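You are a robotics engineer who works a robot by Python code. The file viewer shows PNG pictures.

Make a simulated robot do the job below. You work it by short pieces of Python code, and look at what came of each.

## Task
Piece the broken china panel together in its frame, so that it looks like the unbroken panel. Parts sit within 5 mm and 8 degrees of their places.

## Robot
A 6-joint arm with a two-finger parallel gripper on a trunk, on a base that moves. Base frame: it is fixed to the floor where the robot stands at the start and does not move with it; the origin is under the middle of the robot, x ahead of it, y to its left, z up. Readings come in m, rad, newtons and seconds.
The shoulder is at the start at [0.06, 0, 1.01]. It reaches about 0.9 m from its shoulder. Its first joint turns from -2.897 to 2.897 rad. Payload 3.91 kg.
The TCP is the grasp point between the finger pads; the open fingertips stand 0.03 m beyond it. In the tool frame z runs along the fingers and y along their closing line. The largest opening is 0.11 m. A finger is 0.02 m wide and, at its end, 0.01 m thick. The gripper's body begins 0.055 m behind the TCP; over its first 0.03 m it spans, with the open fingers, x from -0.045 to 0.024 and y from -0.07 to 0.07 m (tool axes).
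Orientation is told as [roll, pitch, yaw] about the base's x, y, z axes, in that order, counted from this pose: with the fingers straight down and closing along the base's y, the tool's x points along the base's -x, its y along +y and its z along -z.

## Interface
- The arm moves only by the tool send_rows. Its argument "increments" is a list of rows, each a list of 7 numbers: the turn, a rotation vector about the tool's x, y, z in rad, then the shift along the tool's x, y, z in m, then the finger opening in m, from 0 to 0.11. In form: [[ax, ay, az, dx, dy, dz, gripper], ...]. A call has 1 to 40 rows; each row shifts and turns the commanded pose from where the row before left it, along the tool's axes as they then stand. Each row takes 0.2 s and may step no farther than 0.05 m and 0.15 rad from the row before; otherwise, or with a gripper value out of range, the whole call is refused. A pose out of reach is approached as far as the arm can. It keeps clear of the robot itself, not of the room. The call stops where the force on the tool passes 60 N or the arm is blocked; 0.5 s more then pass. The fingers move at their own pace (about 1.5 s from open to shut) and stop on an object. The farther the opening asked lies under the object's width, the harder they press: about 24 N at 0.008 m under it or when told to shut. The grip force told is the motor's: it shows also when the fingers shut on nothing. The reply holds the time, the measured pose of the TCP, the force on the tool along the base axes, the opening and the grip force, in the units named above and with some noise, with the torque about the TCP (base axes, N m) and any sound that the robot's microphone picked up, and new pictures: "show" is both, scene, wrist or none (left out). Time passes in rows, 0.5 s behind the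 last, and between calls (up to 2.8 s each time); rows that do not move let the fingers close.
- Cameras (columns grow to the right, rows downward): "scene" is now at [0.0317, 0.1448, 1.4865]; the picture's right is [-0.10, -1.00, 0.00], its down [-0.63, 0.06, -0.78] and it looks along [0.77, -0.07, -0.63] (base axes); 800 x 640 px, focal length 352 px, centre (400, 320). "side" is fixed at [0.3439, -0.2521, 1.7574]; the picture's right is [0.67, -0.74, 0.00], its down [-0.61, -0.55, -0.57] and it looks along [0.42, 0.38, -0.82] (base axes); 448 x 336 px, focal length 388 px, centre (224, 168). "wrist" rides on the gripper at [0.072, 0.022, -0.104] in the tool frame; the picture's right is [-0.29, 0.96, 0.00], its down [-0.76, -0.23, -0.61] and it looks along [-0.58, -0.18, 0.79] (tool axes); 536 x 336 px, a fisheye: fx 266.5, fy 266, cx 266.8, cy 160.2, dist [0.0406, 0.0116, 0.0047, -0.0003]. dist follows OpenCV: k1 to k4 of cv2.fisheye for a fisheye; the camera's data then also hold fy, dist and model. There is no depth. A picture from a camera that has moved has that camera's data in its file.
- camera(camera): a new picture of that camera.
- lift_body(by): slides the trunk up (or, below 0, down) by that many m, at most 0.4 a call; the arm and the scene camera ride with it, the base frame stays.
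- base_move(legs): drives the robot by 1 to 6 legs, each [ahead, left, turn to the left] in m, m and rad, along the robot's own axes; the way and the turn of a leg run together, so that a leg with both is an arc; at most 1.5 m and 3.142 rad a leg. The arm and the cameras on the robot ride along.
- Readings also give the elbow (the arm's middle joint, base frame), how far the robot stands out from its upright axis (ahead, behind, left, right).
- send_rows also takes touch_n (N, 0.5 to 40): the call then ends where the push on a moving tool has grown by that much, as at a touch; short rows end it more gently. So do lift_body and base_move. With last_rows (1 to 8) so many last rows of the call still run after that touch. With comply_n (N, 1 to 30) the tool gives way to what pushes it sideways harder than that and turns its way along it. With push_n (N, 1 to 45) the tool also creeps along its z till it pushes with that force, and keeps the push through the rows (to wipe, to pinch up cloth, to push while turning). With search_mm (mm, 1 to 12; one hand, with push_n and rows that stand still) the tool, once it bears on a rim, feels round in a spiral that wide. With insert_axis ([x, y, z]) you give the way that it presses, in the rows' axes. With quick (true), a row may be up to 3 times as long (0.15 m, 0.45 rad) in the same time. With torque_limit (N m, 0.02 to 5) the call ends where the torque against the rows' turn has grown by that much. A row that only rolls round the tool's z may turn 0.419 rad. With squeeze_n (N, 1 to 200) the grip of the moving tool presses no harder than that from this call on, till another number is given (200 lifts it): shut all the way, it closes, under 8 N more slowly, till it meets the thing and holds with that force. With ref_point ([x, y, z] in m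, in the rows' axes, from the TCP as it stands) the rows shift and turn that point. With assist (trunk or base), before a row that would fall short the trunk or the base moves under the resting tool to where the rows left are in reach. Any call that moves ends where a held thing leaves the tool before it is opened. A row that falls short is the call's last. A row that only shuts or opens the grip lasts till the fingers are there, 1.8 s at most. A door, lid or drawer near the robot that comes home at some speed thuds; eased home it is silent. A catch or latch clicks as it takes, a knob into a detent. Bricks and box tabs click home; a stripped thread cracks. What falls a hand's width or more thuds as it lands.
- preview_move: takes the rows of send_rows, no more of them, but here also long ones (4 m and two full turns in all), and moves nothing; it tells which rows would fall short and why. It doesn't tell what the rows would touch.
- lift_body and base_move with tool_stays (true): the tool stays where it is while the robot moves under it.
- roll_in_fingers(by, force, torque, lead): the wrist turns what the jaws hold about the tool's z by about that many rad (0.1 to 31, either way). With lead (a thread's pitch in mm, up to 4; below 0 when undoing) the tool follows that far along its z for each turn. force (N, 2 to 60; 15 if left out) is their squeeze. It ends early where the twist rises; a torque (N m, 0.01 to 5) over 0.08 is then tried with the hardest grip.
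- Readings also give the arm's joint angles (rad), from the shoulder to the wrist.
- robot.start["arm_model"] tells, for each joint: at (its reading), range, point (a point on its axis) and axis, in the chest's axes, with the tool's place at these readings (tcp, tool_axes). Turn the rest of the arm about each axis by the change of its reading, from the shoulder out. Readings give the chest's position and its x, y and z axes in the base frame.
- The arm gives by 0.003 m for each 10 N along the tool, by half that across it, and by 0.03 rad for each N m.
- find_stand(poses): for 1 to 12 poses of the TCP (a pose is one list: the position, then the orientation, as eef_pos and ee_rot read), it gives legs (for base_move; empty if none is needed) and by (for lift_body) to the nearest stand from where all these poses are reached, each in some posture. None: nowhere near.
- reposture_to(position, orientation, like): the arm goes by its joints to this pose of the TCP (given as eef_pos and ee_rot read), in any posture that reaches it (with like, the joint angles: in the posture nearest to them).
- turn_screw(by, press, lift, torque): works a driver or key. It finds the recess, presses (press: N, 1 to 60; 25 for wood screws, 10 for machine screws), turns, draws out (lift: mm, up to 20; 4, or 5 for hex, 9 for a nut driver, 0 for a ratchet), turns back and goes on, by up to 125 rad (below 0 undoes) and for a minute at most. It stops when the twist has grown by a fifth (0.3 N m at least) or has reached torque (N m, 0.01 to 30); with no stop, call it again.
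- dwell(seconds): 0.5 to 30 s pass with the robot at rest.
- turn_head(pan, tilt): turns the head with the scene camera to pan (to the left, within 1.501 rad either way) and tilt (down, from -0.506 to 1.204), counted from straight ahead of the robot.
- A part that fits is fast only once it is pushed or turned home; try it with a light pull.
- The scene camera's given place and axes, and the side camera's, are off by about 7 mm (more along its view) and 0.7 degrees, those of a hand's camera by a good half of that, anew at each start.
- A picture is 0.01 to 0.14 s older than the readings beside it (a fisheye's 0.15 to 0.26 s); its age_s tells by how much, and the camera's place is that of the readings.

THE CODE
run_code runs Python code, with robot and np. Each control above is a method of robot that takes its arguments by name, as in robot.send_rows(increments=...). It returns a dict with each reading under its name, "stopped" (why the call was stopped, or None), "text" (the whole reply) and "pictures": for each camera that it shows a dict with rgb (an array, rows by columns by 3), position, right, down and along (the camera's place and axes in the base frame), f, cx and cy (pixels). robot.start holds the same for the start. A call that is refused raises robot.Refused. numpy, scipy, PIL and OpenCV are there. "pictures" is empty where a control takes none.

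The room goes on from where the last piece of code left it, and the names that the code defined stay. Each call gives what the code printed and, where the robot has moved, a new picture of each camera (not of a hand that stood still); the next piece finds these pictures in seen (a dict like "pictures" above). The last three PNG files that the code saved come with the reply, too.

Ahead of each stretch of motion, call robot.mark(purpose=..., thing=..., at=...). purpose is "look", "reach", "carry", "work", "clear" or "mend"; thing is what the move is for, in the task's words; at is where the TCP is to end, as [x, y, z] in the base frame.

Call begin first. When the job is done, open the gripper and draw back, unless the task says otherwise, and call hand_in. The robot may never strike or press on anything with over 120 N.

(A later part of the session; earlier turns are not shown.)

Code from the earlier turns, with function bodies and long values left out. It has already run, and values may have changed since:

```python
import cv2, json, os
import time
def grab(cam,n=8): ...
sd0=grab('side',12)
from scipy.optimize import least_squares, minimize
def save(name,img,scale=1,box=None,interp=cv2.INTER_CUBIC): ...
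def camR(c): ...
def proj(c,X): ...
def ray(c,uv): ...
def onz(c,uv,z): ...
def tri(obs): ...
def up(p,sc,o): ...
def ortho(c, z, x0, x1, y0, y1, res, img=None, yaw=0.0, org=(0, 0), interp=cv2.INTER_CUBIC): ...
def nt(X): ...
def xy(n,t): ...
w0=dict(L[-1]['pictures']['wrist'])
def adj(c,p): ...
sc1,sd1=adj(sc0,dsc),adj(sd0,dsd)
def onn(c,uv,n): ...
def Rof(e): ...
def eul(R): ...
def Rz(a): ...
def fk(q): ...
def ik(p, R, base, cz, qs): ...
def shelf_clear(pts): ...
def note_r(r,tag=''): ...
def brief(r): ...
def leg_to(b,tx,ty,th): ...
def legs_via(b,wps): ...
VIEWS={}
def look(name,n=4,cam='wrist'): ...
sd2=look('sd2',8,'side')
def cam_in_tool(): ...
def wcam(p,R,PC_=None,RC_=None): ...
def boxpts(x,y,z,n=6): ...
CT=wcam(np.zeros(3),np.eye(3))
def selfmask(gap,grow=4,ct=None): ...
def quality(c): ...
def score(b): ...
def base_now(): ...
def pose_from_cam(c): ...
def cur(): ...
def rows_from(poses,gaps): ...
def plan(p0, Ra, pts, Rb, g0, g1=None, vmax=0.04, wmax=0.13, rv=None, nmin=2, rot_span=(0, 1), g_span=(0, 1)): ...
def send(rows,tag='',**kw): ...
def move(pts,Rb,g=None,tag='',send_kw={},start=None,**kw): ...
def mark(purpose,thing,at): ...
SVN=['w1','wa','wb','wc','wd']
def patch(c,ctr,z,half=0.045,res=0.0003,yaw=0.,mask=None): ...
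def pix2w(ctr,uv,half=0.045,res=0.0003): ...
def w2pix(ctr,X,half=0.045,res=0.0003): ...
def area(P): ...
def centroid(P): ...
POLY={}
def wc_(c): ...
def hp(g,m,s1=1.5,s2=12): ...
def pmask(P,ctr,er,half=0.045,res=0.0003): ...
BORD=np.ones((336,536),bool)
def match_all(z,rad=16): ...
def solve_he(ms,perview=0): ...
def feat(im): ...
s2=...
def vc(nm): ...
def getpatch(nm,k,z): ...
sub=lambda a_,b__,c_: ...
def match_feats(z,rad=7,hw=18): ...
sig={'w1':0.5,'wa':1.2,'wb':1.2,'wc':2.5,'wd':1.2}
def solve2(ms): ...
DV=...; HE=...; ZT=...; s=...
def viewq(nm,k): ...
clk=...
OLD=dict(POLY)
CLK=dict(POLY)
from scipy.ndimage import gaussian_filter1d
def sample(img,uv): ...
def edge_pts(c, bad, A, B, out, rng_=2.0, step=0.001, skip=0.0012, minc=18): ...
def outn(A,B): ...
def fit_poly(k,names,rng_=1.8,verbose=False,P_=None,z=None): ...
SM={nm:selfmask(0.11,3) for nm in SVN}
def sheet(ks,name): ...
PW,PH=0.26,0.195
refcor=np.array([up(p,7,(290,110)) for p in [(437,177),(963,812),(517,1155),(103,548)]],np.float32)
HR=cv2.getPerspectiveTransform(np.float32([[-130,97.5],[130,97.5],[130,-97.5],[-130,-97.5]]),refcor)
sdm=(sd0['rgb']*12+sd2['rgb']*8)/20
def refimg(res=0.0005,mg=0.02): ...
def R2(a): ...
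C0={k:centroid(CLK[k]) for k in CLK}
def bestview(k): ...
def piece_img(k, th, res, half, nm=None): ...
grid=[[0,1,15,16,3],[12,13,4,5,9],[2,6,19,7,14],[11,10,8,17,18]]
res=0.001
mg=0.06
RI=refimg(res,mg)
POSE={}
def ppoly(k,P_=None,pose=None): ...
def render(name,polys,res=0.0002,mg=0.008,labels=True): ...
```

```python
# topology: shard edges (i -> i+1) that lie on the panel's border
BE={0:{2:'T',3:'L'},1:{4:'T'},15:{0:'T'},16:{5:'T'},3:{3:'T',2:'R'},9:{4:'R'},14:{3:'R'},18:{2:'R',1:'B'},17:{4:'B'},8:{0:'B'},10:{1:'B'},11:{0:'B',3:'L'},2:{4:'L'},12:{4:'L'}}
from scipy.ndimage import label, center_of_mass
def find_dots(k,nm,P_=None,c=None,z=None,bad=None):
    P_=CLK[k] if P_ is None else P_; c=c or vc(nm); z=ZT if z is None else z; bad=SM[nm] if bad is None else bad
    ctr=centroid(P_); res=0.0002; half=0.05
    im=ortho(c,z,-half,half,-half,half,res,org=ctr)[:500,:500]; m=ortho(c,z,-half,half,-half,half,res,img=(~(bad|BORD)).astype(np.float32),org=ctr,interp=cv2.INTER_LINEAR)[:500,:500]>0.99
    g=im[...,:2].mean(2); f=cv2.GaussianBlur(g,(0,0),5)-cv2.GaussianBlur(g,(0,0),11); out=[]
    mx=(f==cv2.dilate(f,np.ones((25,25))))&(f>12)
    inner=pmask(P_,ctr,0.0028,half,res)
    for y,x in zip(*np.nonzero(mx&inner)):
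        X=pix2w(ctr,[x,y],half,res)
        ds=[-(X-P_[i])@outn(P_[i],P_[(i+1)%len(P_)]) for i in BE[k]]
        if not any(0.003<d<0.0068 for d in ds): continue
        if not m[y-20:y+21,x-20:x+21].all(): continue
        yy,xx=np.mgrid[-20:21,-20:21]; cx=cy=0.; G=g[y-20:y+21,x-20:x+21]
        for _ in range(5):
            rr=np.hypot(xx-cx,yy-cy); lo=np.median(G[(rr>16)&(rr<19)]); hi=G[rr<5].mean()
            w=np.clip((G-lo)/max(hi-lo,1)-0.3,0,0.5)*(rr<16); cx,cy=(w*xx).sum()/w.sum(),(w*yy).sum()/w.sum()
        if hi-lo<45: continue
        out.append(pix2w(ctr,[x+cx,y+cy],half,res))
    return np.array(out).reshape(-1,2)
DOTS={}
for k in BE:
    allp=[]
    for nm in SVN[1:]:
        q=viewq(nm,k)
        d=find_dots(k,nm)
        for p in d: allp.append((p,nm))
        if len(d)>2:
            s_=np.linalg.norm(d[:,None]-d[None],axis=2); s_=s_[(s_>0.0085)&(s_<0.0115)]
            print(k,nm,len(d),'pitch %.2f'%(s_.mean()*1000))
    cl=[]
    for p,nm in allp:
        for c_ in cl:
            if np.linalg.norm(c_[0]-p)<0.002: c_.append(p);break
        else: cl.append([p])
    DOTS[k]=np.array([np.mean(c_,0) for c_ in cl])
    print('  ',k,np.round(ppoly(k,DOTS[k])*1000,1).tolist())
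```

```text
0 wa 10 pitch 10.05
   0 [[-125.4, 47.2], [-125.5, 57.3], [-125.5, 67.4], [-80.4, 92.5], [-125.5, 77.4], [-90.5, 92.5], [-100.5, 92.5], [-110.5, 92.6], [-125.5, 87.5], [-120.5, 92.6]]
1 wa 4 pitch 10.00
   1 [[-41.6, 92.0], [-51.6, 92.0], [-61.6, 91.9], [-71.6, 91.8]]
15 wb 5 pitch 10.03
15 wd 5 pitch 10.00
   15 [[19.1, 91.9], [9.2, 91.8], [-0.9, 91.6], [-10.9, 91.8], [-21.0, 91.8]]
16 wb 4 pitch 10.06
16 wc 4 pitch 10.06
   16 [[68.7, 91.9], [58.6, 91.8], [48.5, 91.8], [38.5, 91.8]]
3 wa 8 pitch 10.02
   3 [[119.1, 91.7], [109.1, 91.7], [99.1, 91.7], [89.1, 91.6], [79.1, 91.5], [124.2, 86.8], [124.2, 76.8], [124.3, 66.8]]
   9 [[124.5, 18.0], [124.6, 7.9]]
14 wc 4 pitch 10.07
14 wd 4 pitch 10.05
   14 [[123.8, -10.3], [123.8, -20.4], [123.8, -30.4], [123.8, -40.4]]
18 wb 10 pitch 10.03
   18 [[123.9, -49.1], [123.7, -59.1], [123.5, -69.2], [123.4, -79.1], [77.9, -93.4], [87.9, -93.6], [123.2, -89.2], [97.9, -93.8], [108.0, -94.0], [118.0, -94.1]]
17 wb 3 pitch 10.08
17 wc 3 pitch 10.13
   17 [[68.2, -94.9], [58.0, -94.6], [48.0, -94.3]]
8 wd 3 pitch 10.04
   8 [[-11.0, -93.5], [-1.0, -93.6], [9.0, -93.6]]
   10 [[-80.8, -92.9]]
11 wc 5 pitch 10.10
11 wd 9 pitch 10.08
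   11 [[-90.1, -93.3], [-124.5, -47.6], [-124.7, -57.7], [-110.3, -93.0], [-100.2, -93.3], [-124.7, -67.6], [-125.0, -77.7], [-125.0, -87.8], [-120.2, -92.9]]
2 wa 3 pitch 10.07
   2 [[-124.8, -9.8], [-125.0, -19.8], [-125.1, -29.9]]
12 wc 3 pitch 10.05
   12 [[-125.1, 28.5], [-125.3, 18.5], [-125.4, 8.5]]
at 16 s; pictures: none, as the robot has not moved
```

```python
PW,PH=0.26,0.20
for k in POSE: POSE[k][1]*=200/195
# crack edges refit without the coarse picture, border edges from the hand-marked outline
def refit(k):
    P_=CLK[k].copy()
    for rg in (2.0,1.3,1.2):
        Pn=fit_poly(k,SVN[1:],rg,P_=P_); n=len(P_); lines=[]
        for i in range(n):
            src=CLK[k] if (i in BE.get(k,{}) or (k,i) in KEEP) else Pn
            lines.append((src[i],outn(src[i],src[(i+1)%n])))
        P_=np.array([np.linalg.solve(np.array([lines[i-1][1],lines[i][1]]),[lines[i-1][1]@lines[i-1][0],lines[i][1]@lines[i][0]]) for i in range(n)])
    return P_
KEEP={(9,2),(9,3),(14,1)}
for k in range(20): POLY[k]=refit(k)
def adjacency():
    E=[]
    PP={k:ppoly(k) for k in range(20)}
    for k in range(20):
        for i in range(len(PP[k])):
            if i in BE.get(k,{}): continue
            A,B=PP[k][i],PP[k][(i+1)%len(PP[k])]; best=(9,)
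            for l in range(20):
                if l==k: continue
                for j in range(len(PP[l])):
                    d=np.linalg.norm(A-PP[l][(j+1)%len(PP[l])])+np.linalg.norm(B-PP[l][j])
                    if d<best[0]: best=(d,l,j)
            if best[0]>0.012: print('?',k,i,best)
            elif k<best[1]: E.append((k,i,best[1],best[2]))
    return E
ADJ=adjacency(); print(len(ADJ))
GRID=np.array([[u,v] for u in np.arange(-0.12,0.1201,0.01) for v in(-0.095,0.095)]+[[u,v] for v in np.arange(-0.09,0.0901,0.01) for u in(-0.125,0.125)])
DM={k:GRID[np.argmin(np.linalg.norm(ppoly(k,DOTS[k])[:,None]-GRID[None],axis=2),1)] for k in DOTS}
def gaps_of(PP,e):
    k,i,l,j=e; A,B=PP[k][i],PP[k][(i+1)%len(PP[k])]; C_,D=PP[l][j],PP[l][(j+1)%len(PP[l])]; o=outn(A,B)
    return np.array([(D-A)@o,(C_-A)@o]),np.linalg.norm(B-A)
def solve_puzzle():
    def f(p):
        s_=p[60]; g=p[61]; ps=p[:60].reshape(20,3); r=[]
        PP={k:((POLY[k]-C0[k])*s_)@R2(ps[k,2]).T+ps[k,:2] for k in range(20)}
        for e in ADJ:
            gg,L=gaps_of(PP,e); r+=list((gg-g)/0.00015*min(1,L/0.025)*(0.3 if (e[0],e[1]) in KEEP or (e[2],e[3]) in KEEP else 1))
        for k in DOTS: r+=list(((((DOTS[k]-C0[k])*s_)@R2(ps[k,2]).T+ps[k,:2]-DM[k])/0.00015).ravel())
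        return np.array(r)
    s=least_squares(f,np.r_[np.concatenate([POSE[k] for k in range(20)]),1,0.001],loss='soft_l1',x_scale=0.001)
    for k in range(20): POSE[k]=s.x[3*k:3*k+3].copy()
    return s
s=solve_puzzle(); SCL,GAP=s.x[60:]; print('scale',SCL,'gap',GAP,s.cost,len(s.fun))
PP={k:((POLY[k]-C0[k])*SCL)@R2(POSE[k][2]).T+POSE[k][:2] for k in range(20)}
for e in ADJ:
    gg,L=gaps_of(PP,e); print(e,np.round(gg*1000,2),round(L*1000))
for k in BE:
    for i,sd_ in BE[k].items():
        j=0 if sd_ in 'LR' else 1; print(k,sd_,np.round(abs(PP[k][[i,(i+1)%len(PP[k])],j])*1000,1),end='; ')
render('a.png',POLY)
```

```text
43
scale 0.9959057125945865 gap 0.0010190481809486621 66.09580285718128 224
(0, 0, 13, 0) [0.99 1.17] 19
(0, 1, 1, 0) [1.2  1.03] 32
(0, 4, 12, 3) [1.74 0.94] 47
(1, 1, 13, 4) [1.04 0.94] 51
(1, 2, 4, 5) [1.19 1.14] 11
(1, 3, 15, 1) [0.99 1.03] 49
(2, 0, 11, 2) [1.17 0.95] 54
(2, 1, 10, 4) [1.58 0.27] 5
(2, 2, 6, 3) [1.08 0.79] 52
(2, 3, 12, 0) [0.54 1.14] 50
(3, 0, 16, 4) [0.74 2.01] 46
(3, 1, 9, 5) [1.27 0.94] 44
(4, 0, 6, 0) [1.18 1.19] 19
(4, 1, 19, 3) [1.11 1.  ] 34
(4, 2, 5, 2) [1.92 1.06] 45
(4, 3, 16, 1) [1.24 1.13] 9
(4, 4, 15, 2) [1.02 1.42] 41
(4, 6, 13, 3) [1.03 1.1 ] 35
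(5, 0, 9, 1) [1.08 1.47] 18
(5, 1, 16, 2) [0.89 0.68] 46
(5, 3, 19, 2) [0.79 0.96] 27
(5, 4, 7, 0) [1.09 0.99] 53
(6, 1, 13, 2) [1.12 0.81] 37
(6, 2, 12, 1) [1.7  0.87] 11
(6, 4, 10, 3) [1.02 1.2 ] 41
(6, 5, 8, 3) [1.04 0.96] 22
(6, 6, 19, 4) [0.93 0.95] 25
(7, 1, 19, 1) [0.94 1.01] 23
(7, 2, 17, 1) [1.33 0.94] 30
(7, 3, 14, 0) [0.97 1.02] 54
(7, 4, 9, 2) [1.19 2.24] 10
(8, 1, 17, 3) [0.89 0.91] 44
(8, 2, 19, 5) [0.97 0.94] 51
(8, 4, 10, 2) [0.93 0.97] 56
(9, 0, 16, 3) [0.81 0.94] 25
(9, 3, 14, 4) [1.89 1.91] 43
(10, 0, 11, 1) [0.43 1.31] 39
(12, 2, 13, 1) [0.94 1.11] 42
(14, 1, 17, 0) [ 0.68 -0.74] 22
(14, 2, 18, 3) [0.98 1.45] 48
(15, 3, 16, 0) [1.03 0.97] 46
(17, 2, 19, 0) [0.83 1.21] 21
(17, 5, 18, 0) [1.64 0.42] 43
0 T [99.1 99. ]; 0 L [129.  128.3]; 1 T [99.3 99.3]; 15 T [100.4  98.7]; 16 T [99.3 99.5]; 3 T [99.3 99.6]; 3 R [129.1 129.6]; 9 R [130.3 130.6]; 14 R [129.6 129.5]; 18 R [129.7 129.5]; 18 B [99.2 98.5]; 17 B [99.3 99.7]; 8 B [99.2 99. ]; 10 B [98.1 95.9]; 11 B [99.4 98.2]; 11 L [129.5 128.9]; 2 L [129.2 129.8]; 12 L [129.3 129.3];
at 16 s; pictures: a.png
```

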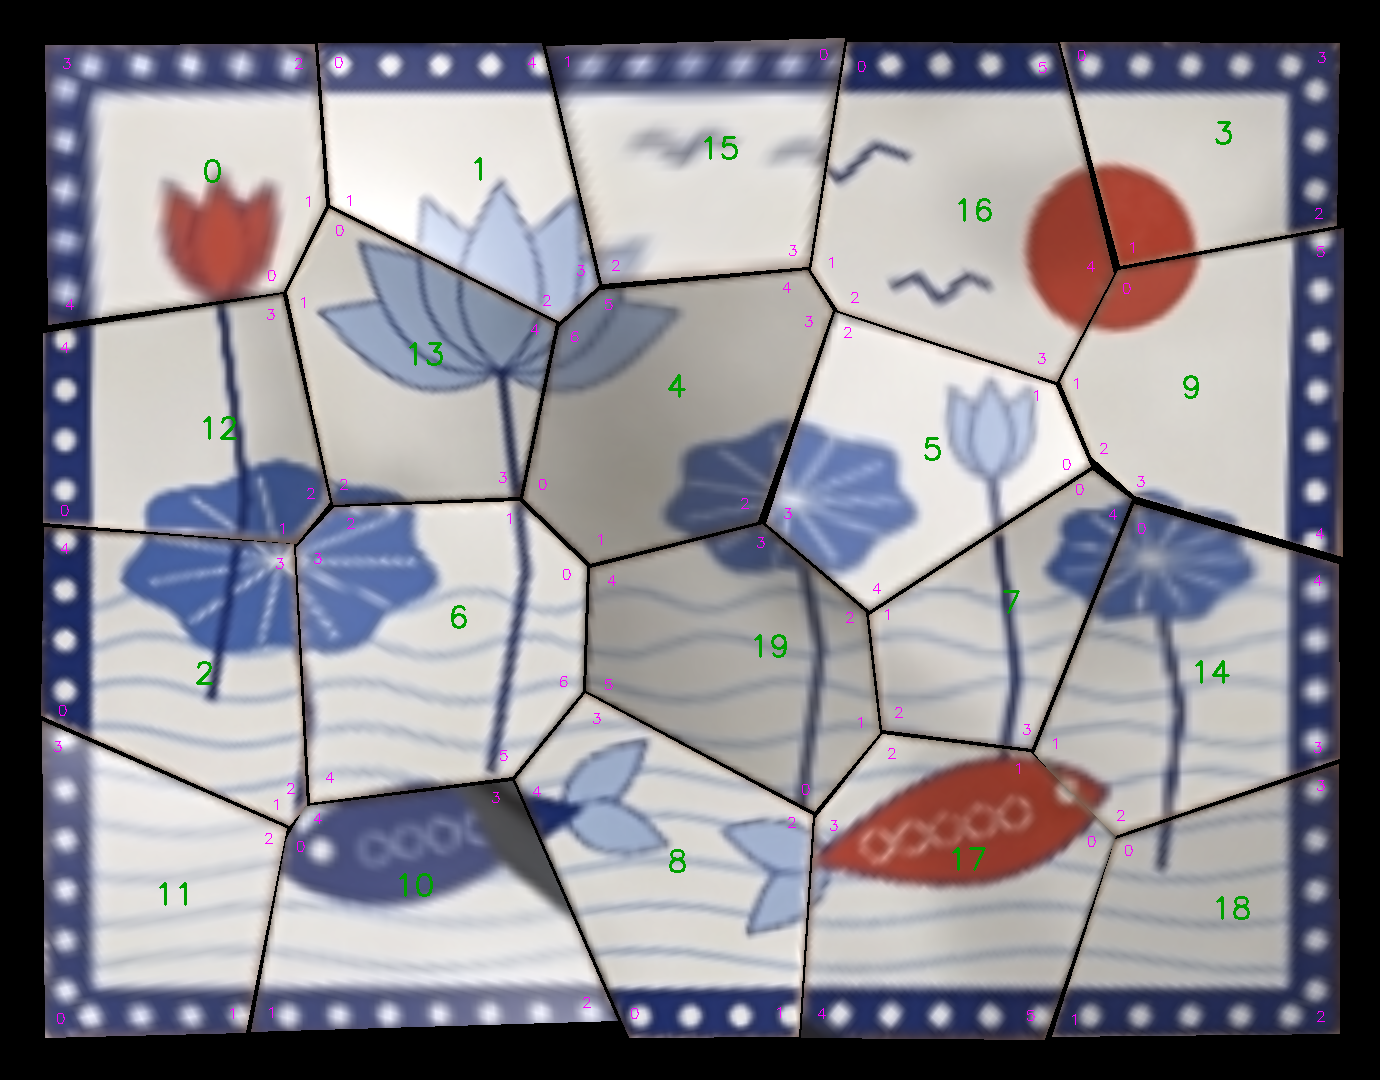

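```python
def raw_edges(k,P_,names,rng_=1.3,z=None):
    z=ZT if z is None else z; out={}
    for i in range(len(P_)):
        A,B=P_[i],P_[(i+1)%len(P_)]; o=outn(A,B); Ds=[]
        for nm in names:
            c=vc(nm); uv,st,nr,_=edge_pts(c,SM[nm],np.r_[A,z],np.r_[B,z],np.r_[o,0],rng_)
            if len(uv)<2: continue
            X=onz(c,uv,z)[:,:2]; sc=np.abs(((proj(c,np.c_[X+o*1e-4,np.full(len(X),z)])-uv)*nr).sum(1))/1e-4
            Ds.append(np.c_[X,sc*np.minimum(st/60,1)])
        out[i]=np.concatenate(Ds) if Ds else np.zeros((0,3))
    return out
def clip(P_,n,d):
    out=[]
    for A,B in zip(P_,np.roll(P_,-1,0)):
        a,b_=A@n-d,B@n-d
        if a<=0: out.append(A)
        if a*b_<0: out.append(A+(B-A)*a/(a-b_))
    return np.array(out)
NB={k:{} for k in range(20)}
for k,i,l,j in ADJ: NB[k][i]=l; NB[l][j]=k
SEED=np.array([POSE[k][:2] for k in range(20)]); WT=np.zeros(20)
def lines_of(k,seed,wt,g):
    L=[]
    for i in range(len(CLK[k])):
        if i in BE.get(k,{}):
            n={'T':[0,1],'B':[0,-1],'L':[-1,0],'R':[1,0]}[BE[k][i]]; L.append((np.array(n,float),(PH if n[1] else PW)/2-g/2))
        else:
            l=NB[k][i]; d=seed[l]-seed[k]; dn=np.linalg.norm(d); n=d/dn; L.append((n,n@(seed[l]+seed[k])/2+(wt[k]-wt[l])/dn*0.025-g/2))
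    return L
def poly_of(L): return np.array([np.linalg.solve(np.array([L[i-1][0],L[i][0]]),[L[i-1][1],L[i][1]]) for i in range(len(L))])
def fit_vor(RAW,usew=False):
    def f(p):
        ps=p[:60].reshape(20,3); seed=p[60:100].reshape(20,2); s_,g=p[100:102]; wt=p[102:122] if usew else WT; r=[]
        for k in range(20):
            L=lines_of(k,seed,wt,g); R=R2(ps[k,2])
            for i in NB[k]:
                D=RAW[k][i]; X=((D[:,:2]-C0[k])*s_)@R.T+ps[k,:2]; r.append((X@L[i][0]-L[i][1])*D[:,2]/0.25)
            if k in DOTS: r.append(((((DOTS[k]-C0[k])*s_)@R.T+ps[k,:2]-DM[k])/0.0001).ravel())
        if usew: r.append(wt/0.002)
        return np.concatenate(r)
    x0=np.r_[np.concatenate([POSE[k] for k in range(20)]),SEED.ravel(),SCL,GAP,np.zeros(20 if usew else 0)]
    s=least_squares(f,x0,loss='soft_l1',x_scale=0.001,max_nfev=40); s=least_squares(f,s.x,loss='cauchy',x_scale=0.001,max_nfev=25)
    return s
t0=time.time()
for it in range(2):
    RAW={k:raw_edges(k,POLY[k],SVN[1:]) for k in range(20)}
    s=fit_vor(RAW); 
    for k in range(20): POSE[k]=s.x[3*k:3*k+3].copy()
    SEED=s.x[60:100].reshape(20,2).copy(); SCL,GAP=s.x[100:102]
    CELL={k:poly_of(lines_of(k,SEED,WT,GAP)) for k in range(20)}
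    for k in range(20): POLY[k]=((CELL[k]-POSE[k][:2])@R2(POSE[k][2]))/SCL+C0[k]
    print(SCL,GAP,s.cost,len(s.fun),np.median(abs(s.fun)),time.time()-t0)
    if it==0:
        for k in BE:
            d=[p for nm in SVN[1:] for p in find_dots(k,nm,POLY[k])]; d=np.array(d); X=((d-C0[k])*SCL)@R2(POSE[k][2]).T+POSE[k][:2]
            j=np.argmin(np.linalg.norm(X[:,None]-GRID[None],axis=2),1); ok=np.linalg.norm(X-GRID[j],axis=1)<0.0012; DOTS[k]=d[ok]; DM[k]=GRID[j[ok]]
for k in range(20):
    L=lines_of(k,SEED,WT,GAP); o=[]
    for i in NB[k]:
        D=RAW[k][i]; X=((D[:,:2]-C0[k])*SCL)@R2(POSE[k][2]).T+POSE[k][:2]; o.append(round(float(np.median(X@L[i][0]-L[i][1]))*1000,2) if len(D) else None)
    print(k,o)
sheet(range(0,8),'a.png');sheet(range(8,16),'b.png');sheet(range(16,20),'c.png')
```

```text
0.995054594481531 0.0011108229361613648 1005.3733619788336 4792 0.42167184865660334 11.744404792785645
0.994758438636211 0.0011195457278266171 1024.3967277581032 4881 0.4328841816312244 22.935515642166138
0 [0.03, -0.02, -0.09]
1 [-0.02, -0.02, -0.03, -0.02]
2 [0.01, 0.08, 0.06, 0.08]
3 [-0.36, -0.41]
4 [-0.04, -0.17, 0.02, -0.2, -0.06, -0.03, -0.08]
5 [-0.02, -0.07, -0.0, -0.08, -0.01]
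6 [-0.04, -0.07, 0.03, -0.09, -0.05, -0.0, -0.05]
7 [-0.03, 0.08, -0.06, 0.02, 0.05]
8 [-0.0, 0.06, 0.03, 0.07]
9 [-0.04, 0.01, -0.04, 0.06, -0.12]
10 [-0.1, -0.01, 0.05, 0.11]
11 [-0.02, -0.01]
12 [-0.04, 0.01, 0.16, -0.02]
13 [-0.04, 0.06, 0.01, 0.03, 0.05]
14 [0.04, -0.09, -0.09, -0.02]
15 [0.08, -0.05, 0.06]
16 [-0.14, 0.0, 0.07, -0.07, -0.0]
17 [0.04, 0.18, -0.05, -0.23, 0.01]
18 [-0.11, 0.03]
19 [0.08, 0.42, 0.28, 0.06, 0.03, 0.08]
at 16 s; pictures: a.png, b.png, c.png
```

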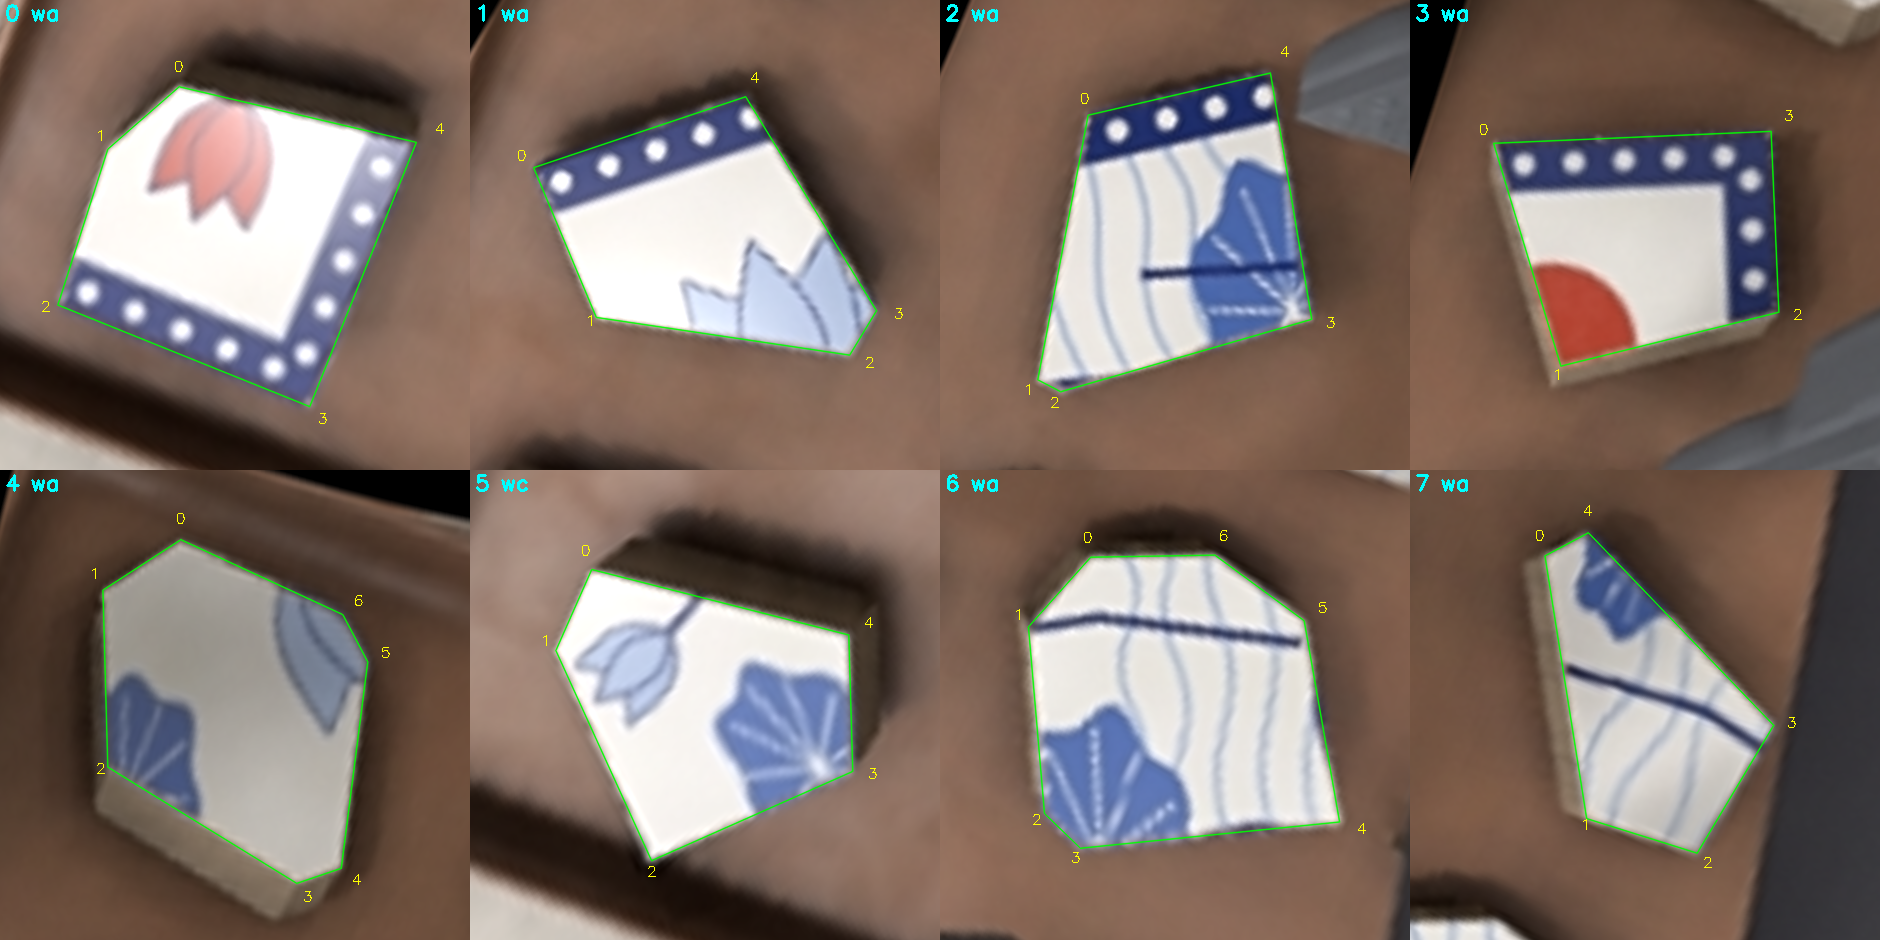

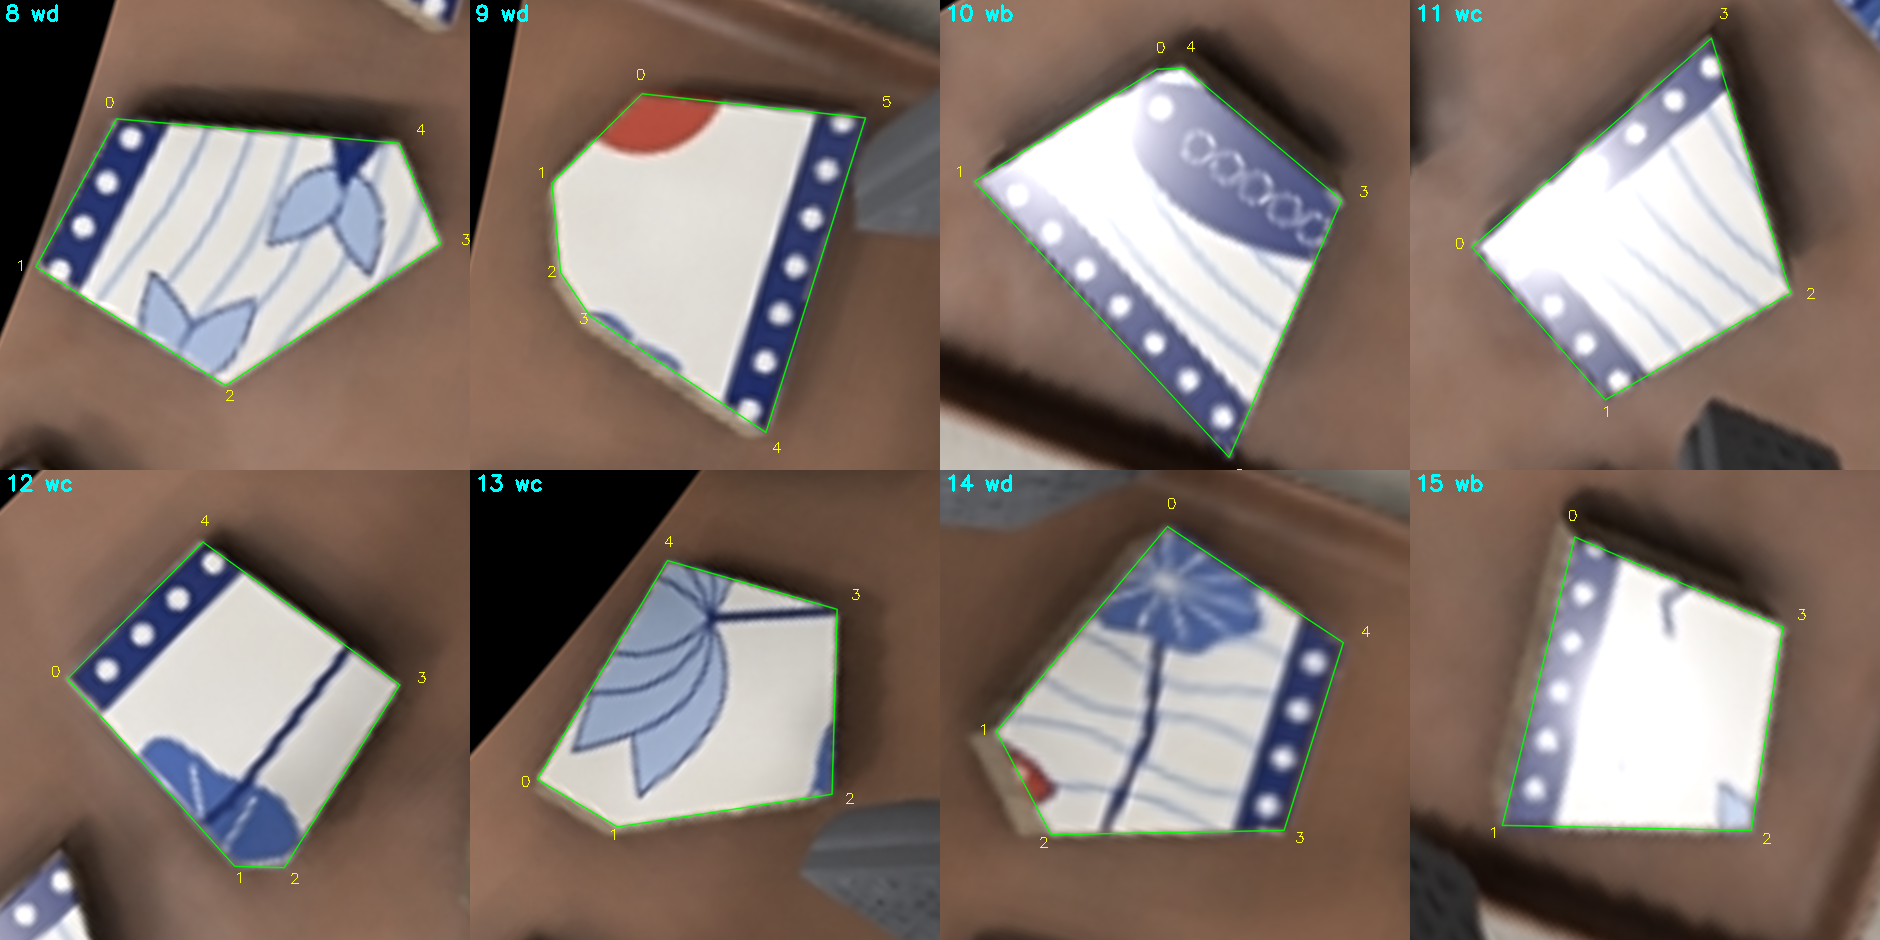

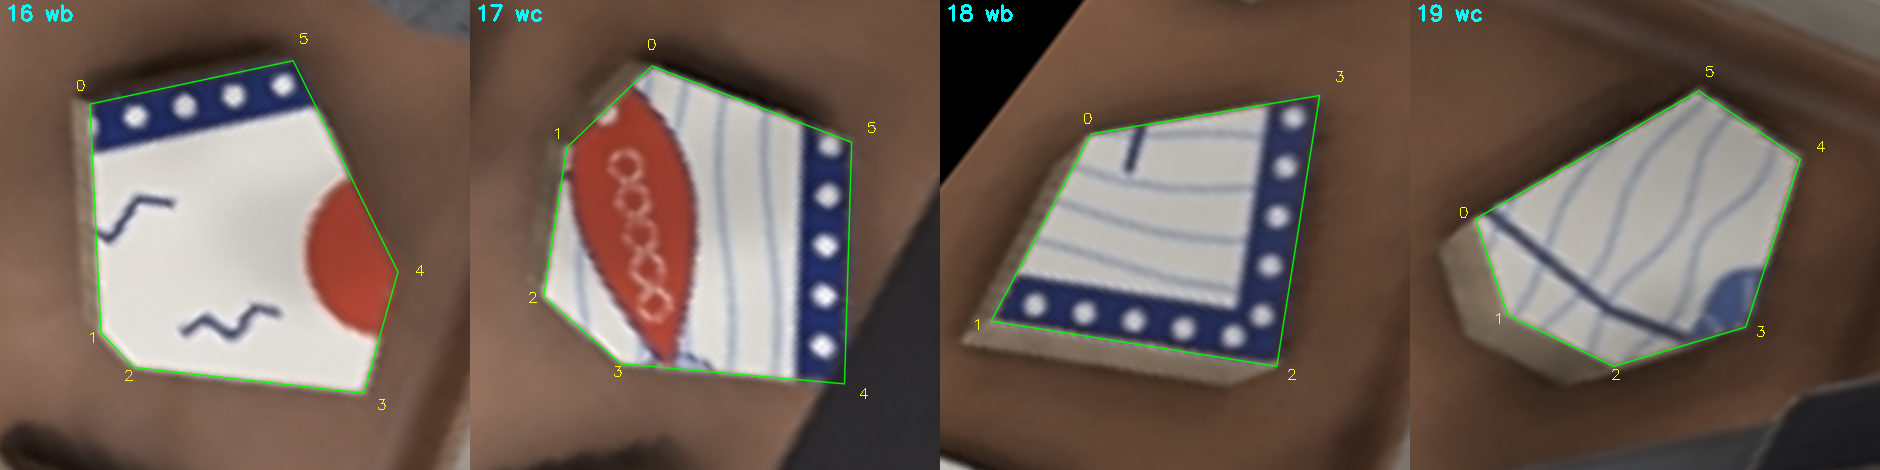

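```python
th=[]
for k in range(20):
    P_=POLY[k]
    for i in range(len(P_)):
        A,B=P_[i],P_[(i+1)%len(P_)]; o=outn(A,B)
        if np.linalg.norm(B-A)<0.018: continue
        for nm in SVN[1:]:
            c=vc(nm); v=c['position']-np.r_[(A+B)/2,ZT]
            if v[:2]@o/v[2]<0.45: continue
            z0=ZT-0.012
            uv,st,nr,s_=edge_pts(c,SM[nm],np.r_[A,z0],np.r_[B,z0],np.array([0,0,-1.]),2.0,minc=7)
            if len(uv)<8: continue
            d=ray(c,uv); t_=((A-c['position'][:2])@o)/(d[:,:2]@o); z=c['position'][2]+t_*d[:,2]
            th.append((k,i,nm,round((ZT-np.median(z))*1000,2),round(float(np.median(st))),len(z)))
print(th); print(np.median([t[3] for t in th]))
# side camera tied to the tray frame through the shard dots
pts=np.concatenate([np.c_[POLY[k],np.full(len(POLY[k]),ZT)] for k in range(20)])
im=cv2.resize(sdm,None,fx=6,fy=6,interpolation=cv2.INTER_CUBIC)
for k in range(20):
    uv=proj(sd1,np.c_[POLY[k],np.full(len(POLY[k]),ZT)]); cv2.polylines(im,[np.round(((uv+.5)*6-.5)*16).astype(np.int32)],True,(0,255,0),1,cv2.LINE_AA,4)
save('a.png',im,1,(900,300,2100,1250))
save('b.png',sdm*1.4,8,(165,190,315,336))
save('c.png',w0['rgb']*1.5,7,(170,105,385,235))
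```

```text
[(0, 3, 'wc', np.float64(10.65), 15, 33), (0, 4, 'wa', np.float64(12.08), 22, 44), (4, 2, 'wa', np.float64(11.62), 41, 42), (5, 3, 'wc', np.float64(11.29), 14, 22), (5, 4, 'wc', np.float64(12.09), 15, 48), (5, 4, 'wd', np.float64(12.06), 16, 51), (6, 5, 'wd', np.float64(12.15), 18, 19), (6, 6, 'wd', np.float64(12.05), 18, 23), (9, 1, 'wa', np.float64(11.55), 32, 16), (10, 0, 'wc', np.float64(12.41), 15, 33), (10, 0, 'wd', np.float64(13.35), 27, 41), (10, 3, 'wc', np.float64(11.9), 22, 16), (10, 3, 'wd', np.float64(11.96), 16, 35), (11, 3, 'wd', np.float64(13.77), 13, 45), (12, 4, 'wd', np.float64(12.81), 13, 37), (13, 4, 'wd', np.float64(11.24), 11, 9), (14, 1, 'wd', np.float64(11.96), 35, 21), (14, 2, 'wc', np.float64(11.8), 40, 45), (15, 0, 'wd', np.float64(10.38), 17, 57), (15, 3, 'wc', np.float64(12.13), 12, 19), (15, 3, 'wd', np.float64(11.34), 10, 37), (16, 0, 'wd', np.float64(11.78), 20, 22), (16, 5, 'wc', np.float64(11.82), 10, 18), (17, 0, 'wd', np.float64(14.07), 14, 22), (18, 0, 'wd', np.float64(10.63), 16, 41), (18, 1, 'wb', np.float64(11.72), 45, 56), (19, 0, 'wc', np.float64(11.89), 33, 18), (19, 1, 'wb', np.float64(11.64), 42, 22), (19, 1, 'wc', np.float64(11.56), 31, 22), (19, 2, 'wb', np.float64(11.05), 34, 26)]
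11.855
at 16 s; pictures: a.png, b.png, c.png
```

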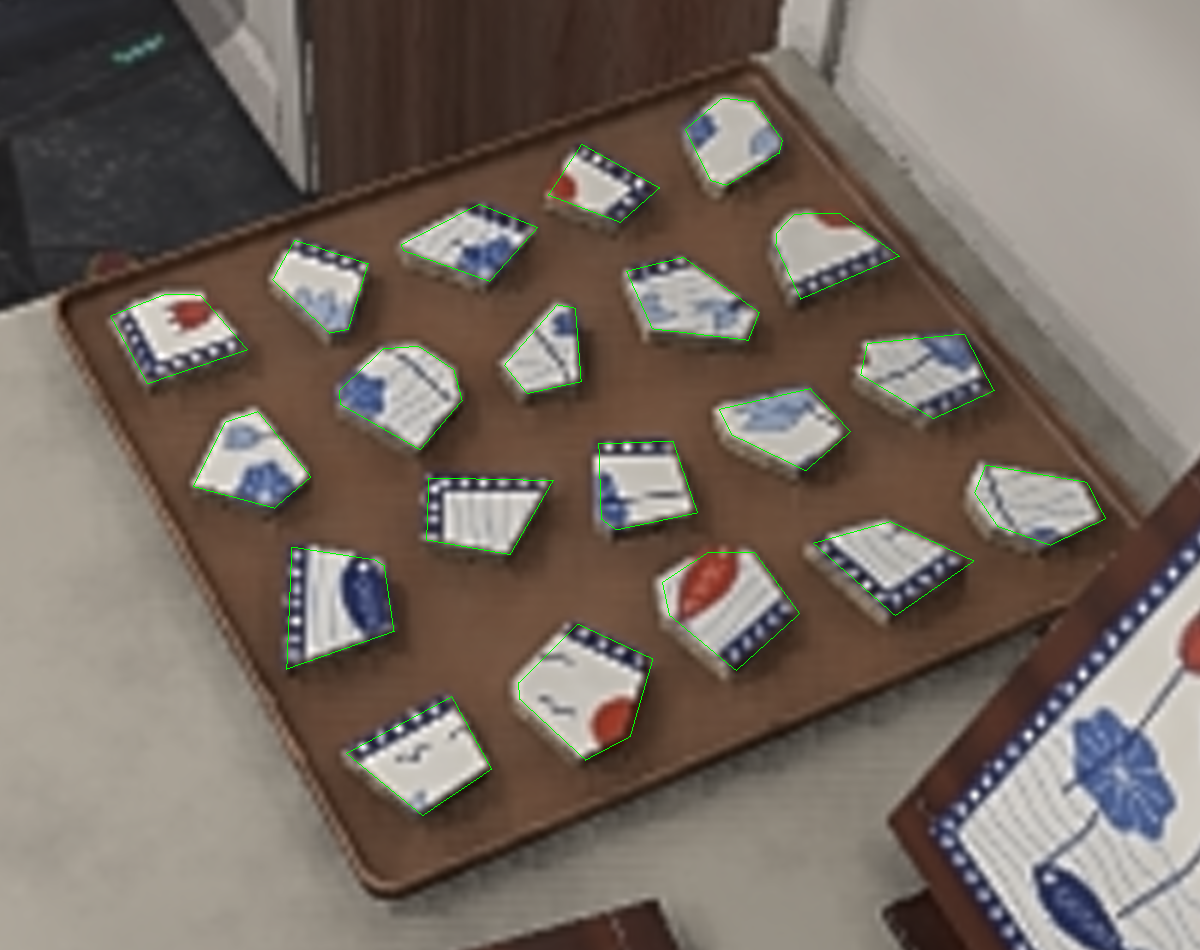

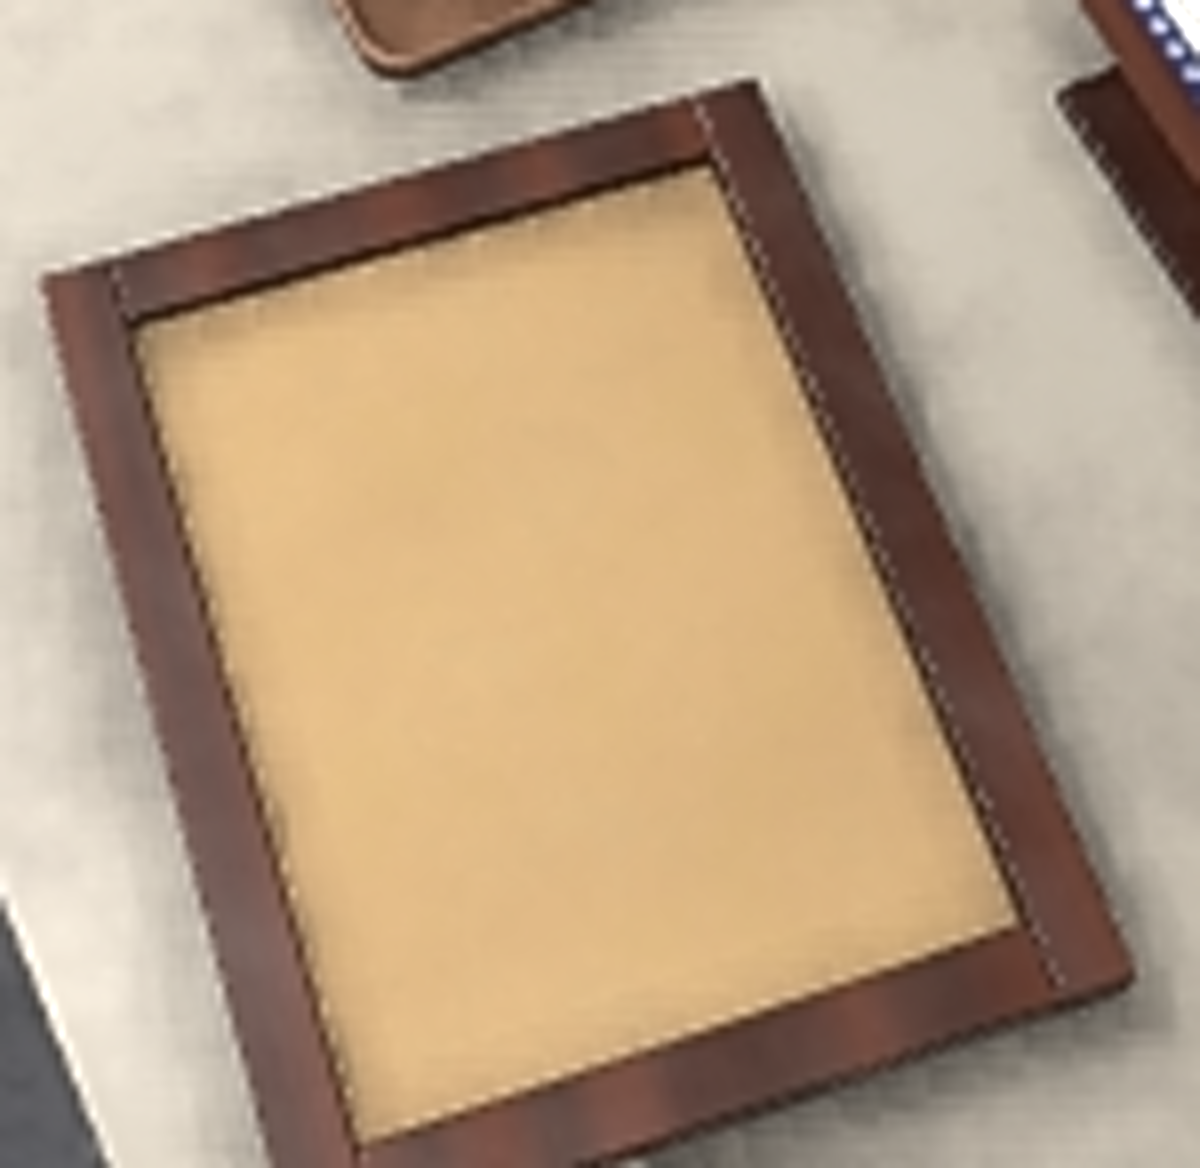

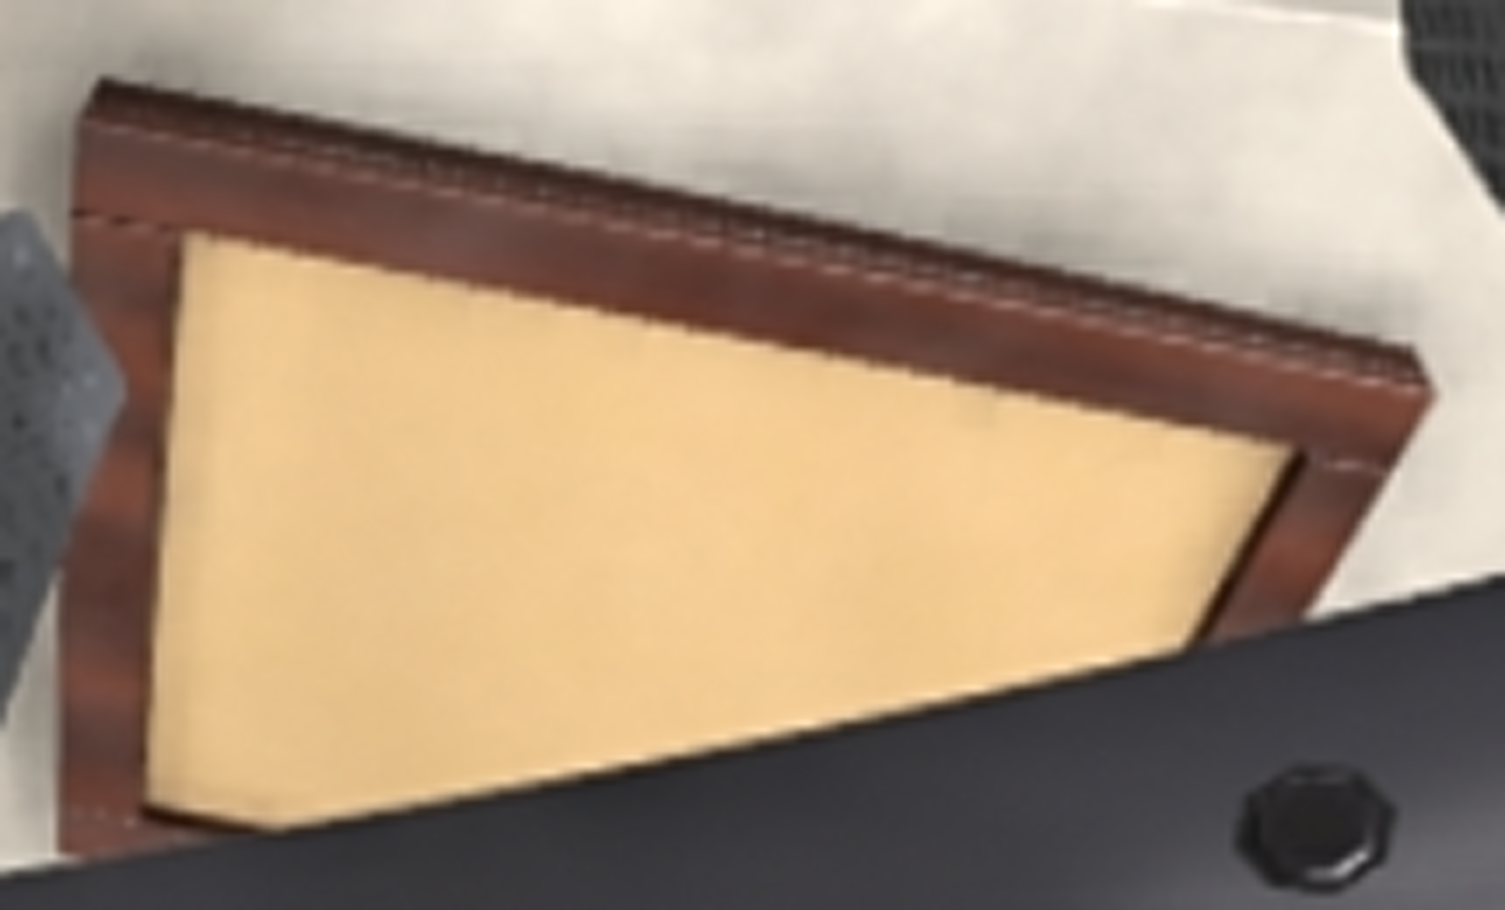

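```python
def gam(im,g=0.6): return 255*(np.clip(im,0,255)/255)**g
ims=[VIEWS['w0']['rgb'],VIEWS['w1']['rgb'],VIEWS['wb']['rgb']]
L=np.hstack([cv2.resize(gam(im)[125:195,140:200].astype(np.float32),None,fx=10,fy=10,interpolation=cv2.INTER_CUBIC) for im in ims])
Rr=np.hstack([cv2.resize(gam(im)[70:140,355:415].astype(np.float32),None,fx=10,fy=10,interpolation=cv2.INTER_CUBIC) for im in ims])
save('a.png',L); save('b.png',Rr)
ct=adj(CT,HE)
for y in(-.055,.055):
    for x in(.01,-.01): print(x,y,proj(ct,[x,y,0.03]))
```

```text
0.01 -0.055 [175.16043039 130.653223  ]
-0.01 -0.055 [189.16999725 156.14187736]
0.01 0.055 [359.55974397  82.61280278]
-0.01 0.055 [363.19654282 114.09182404]
at 16 s; pictures: a.png, b.png
```

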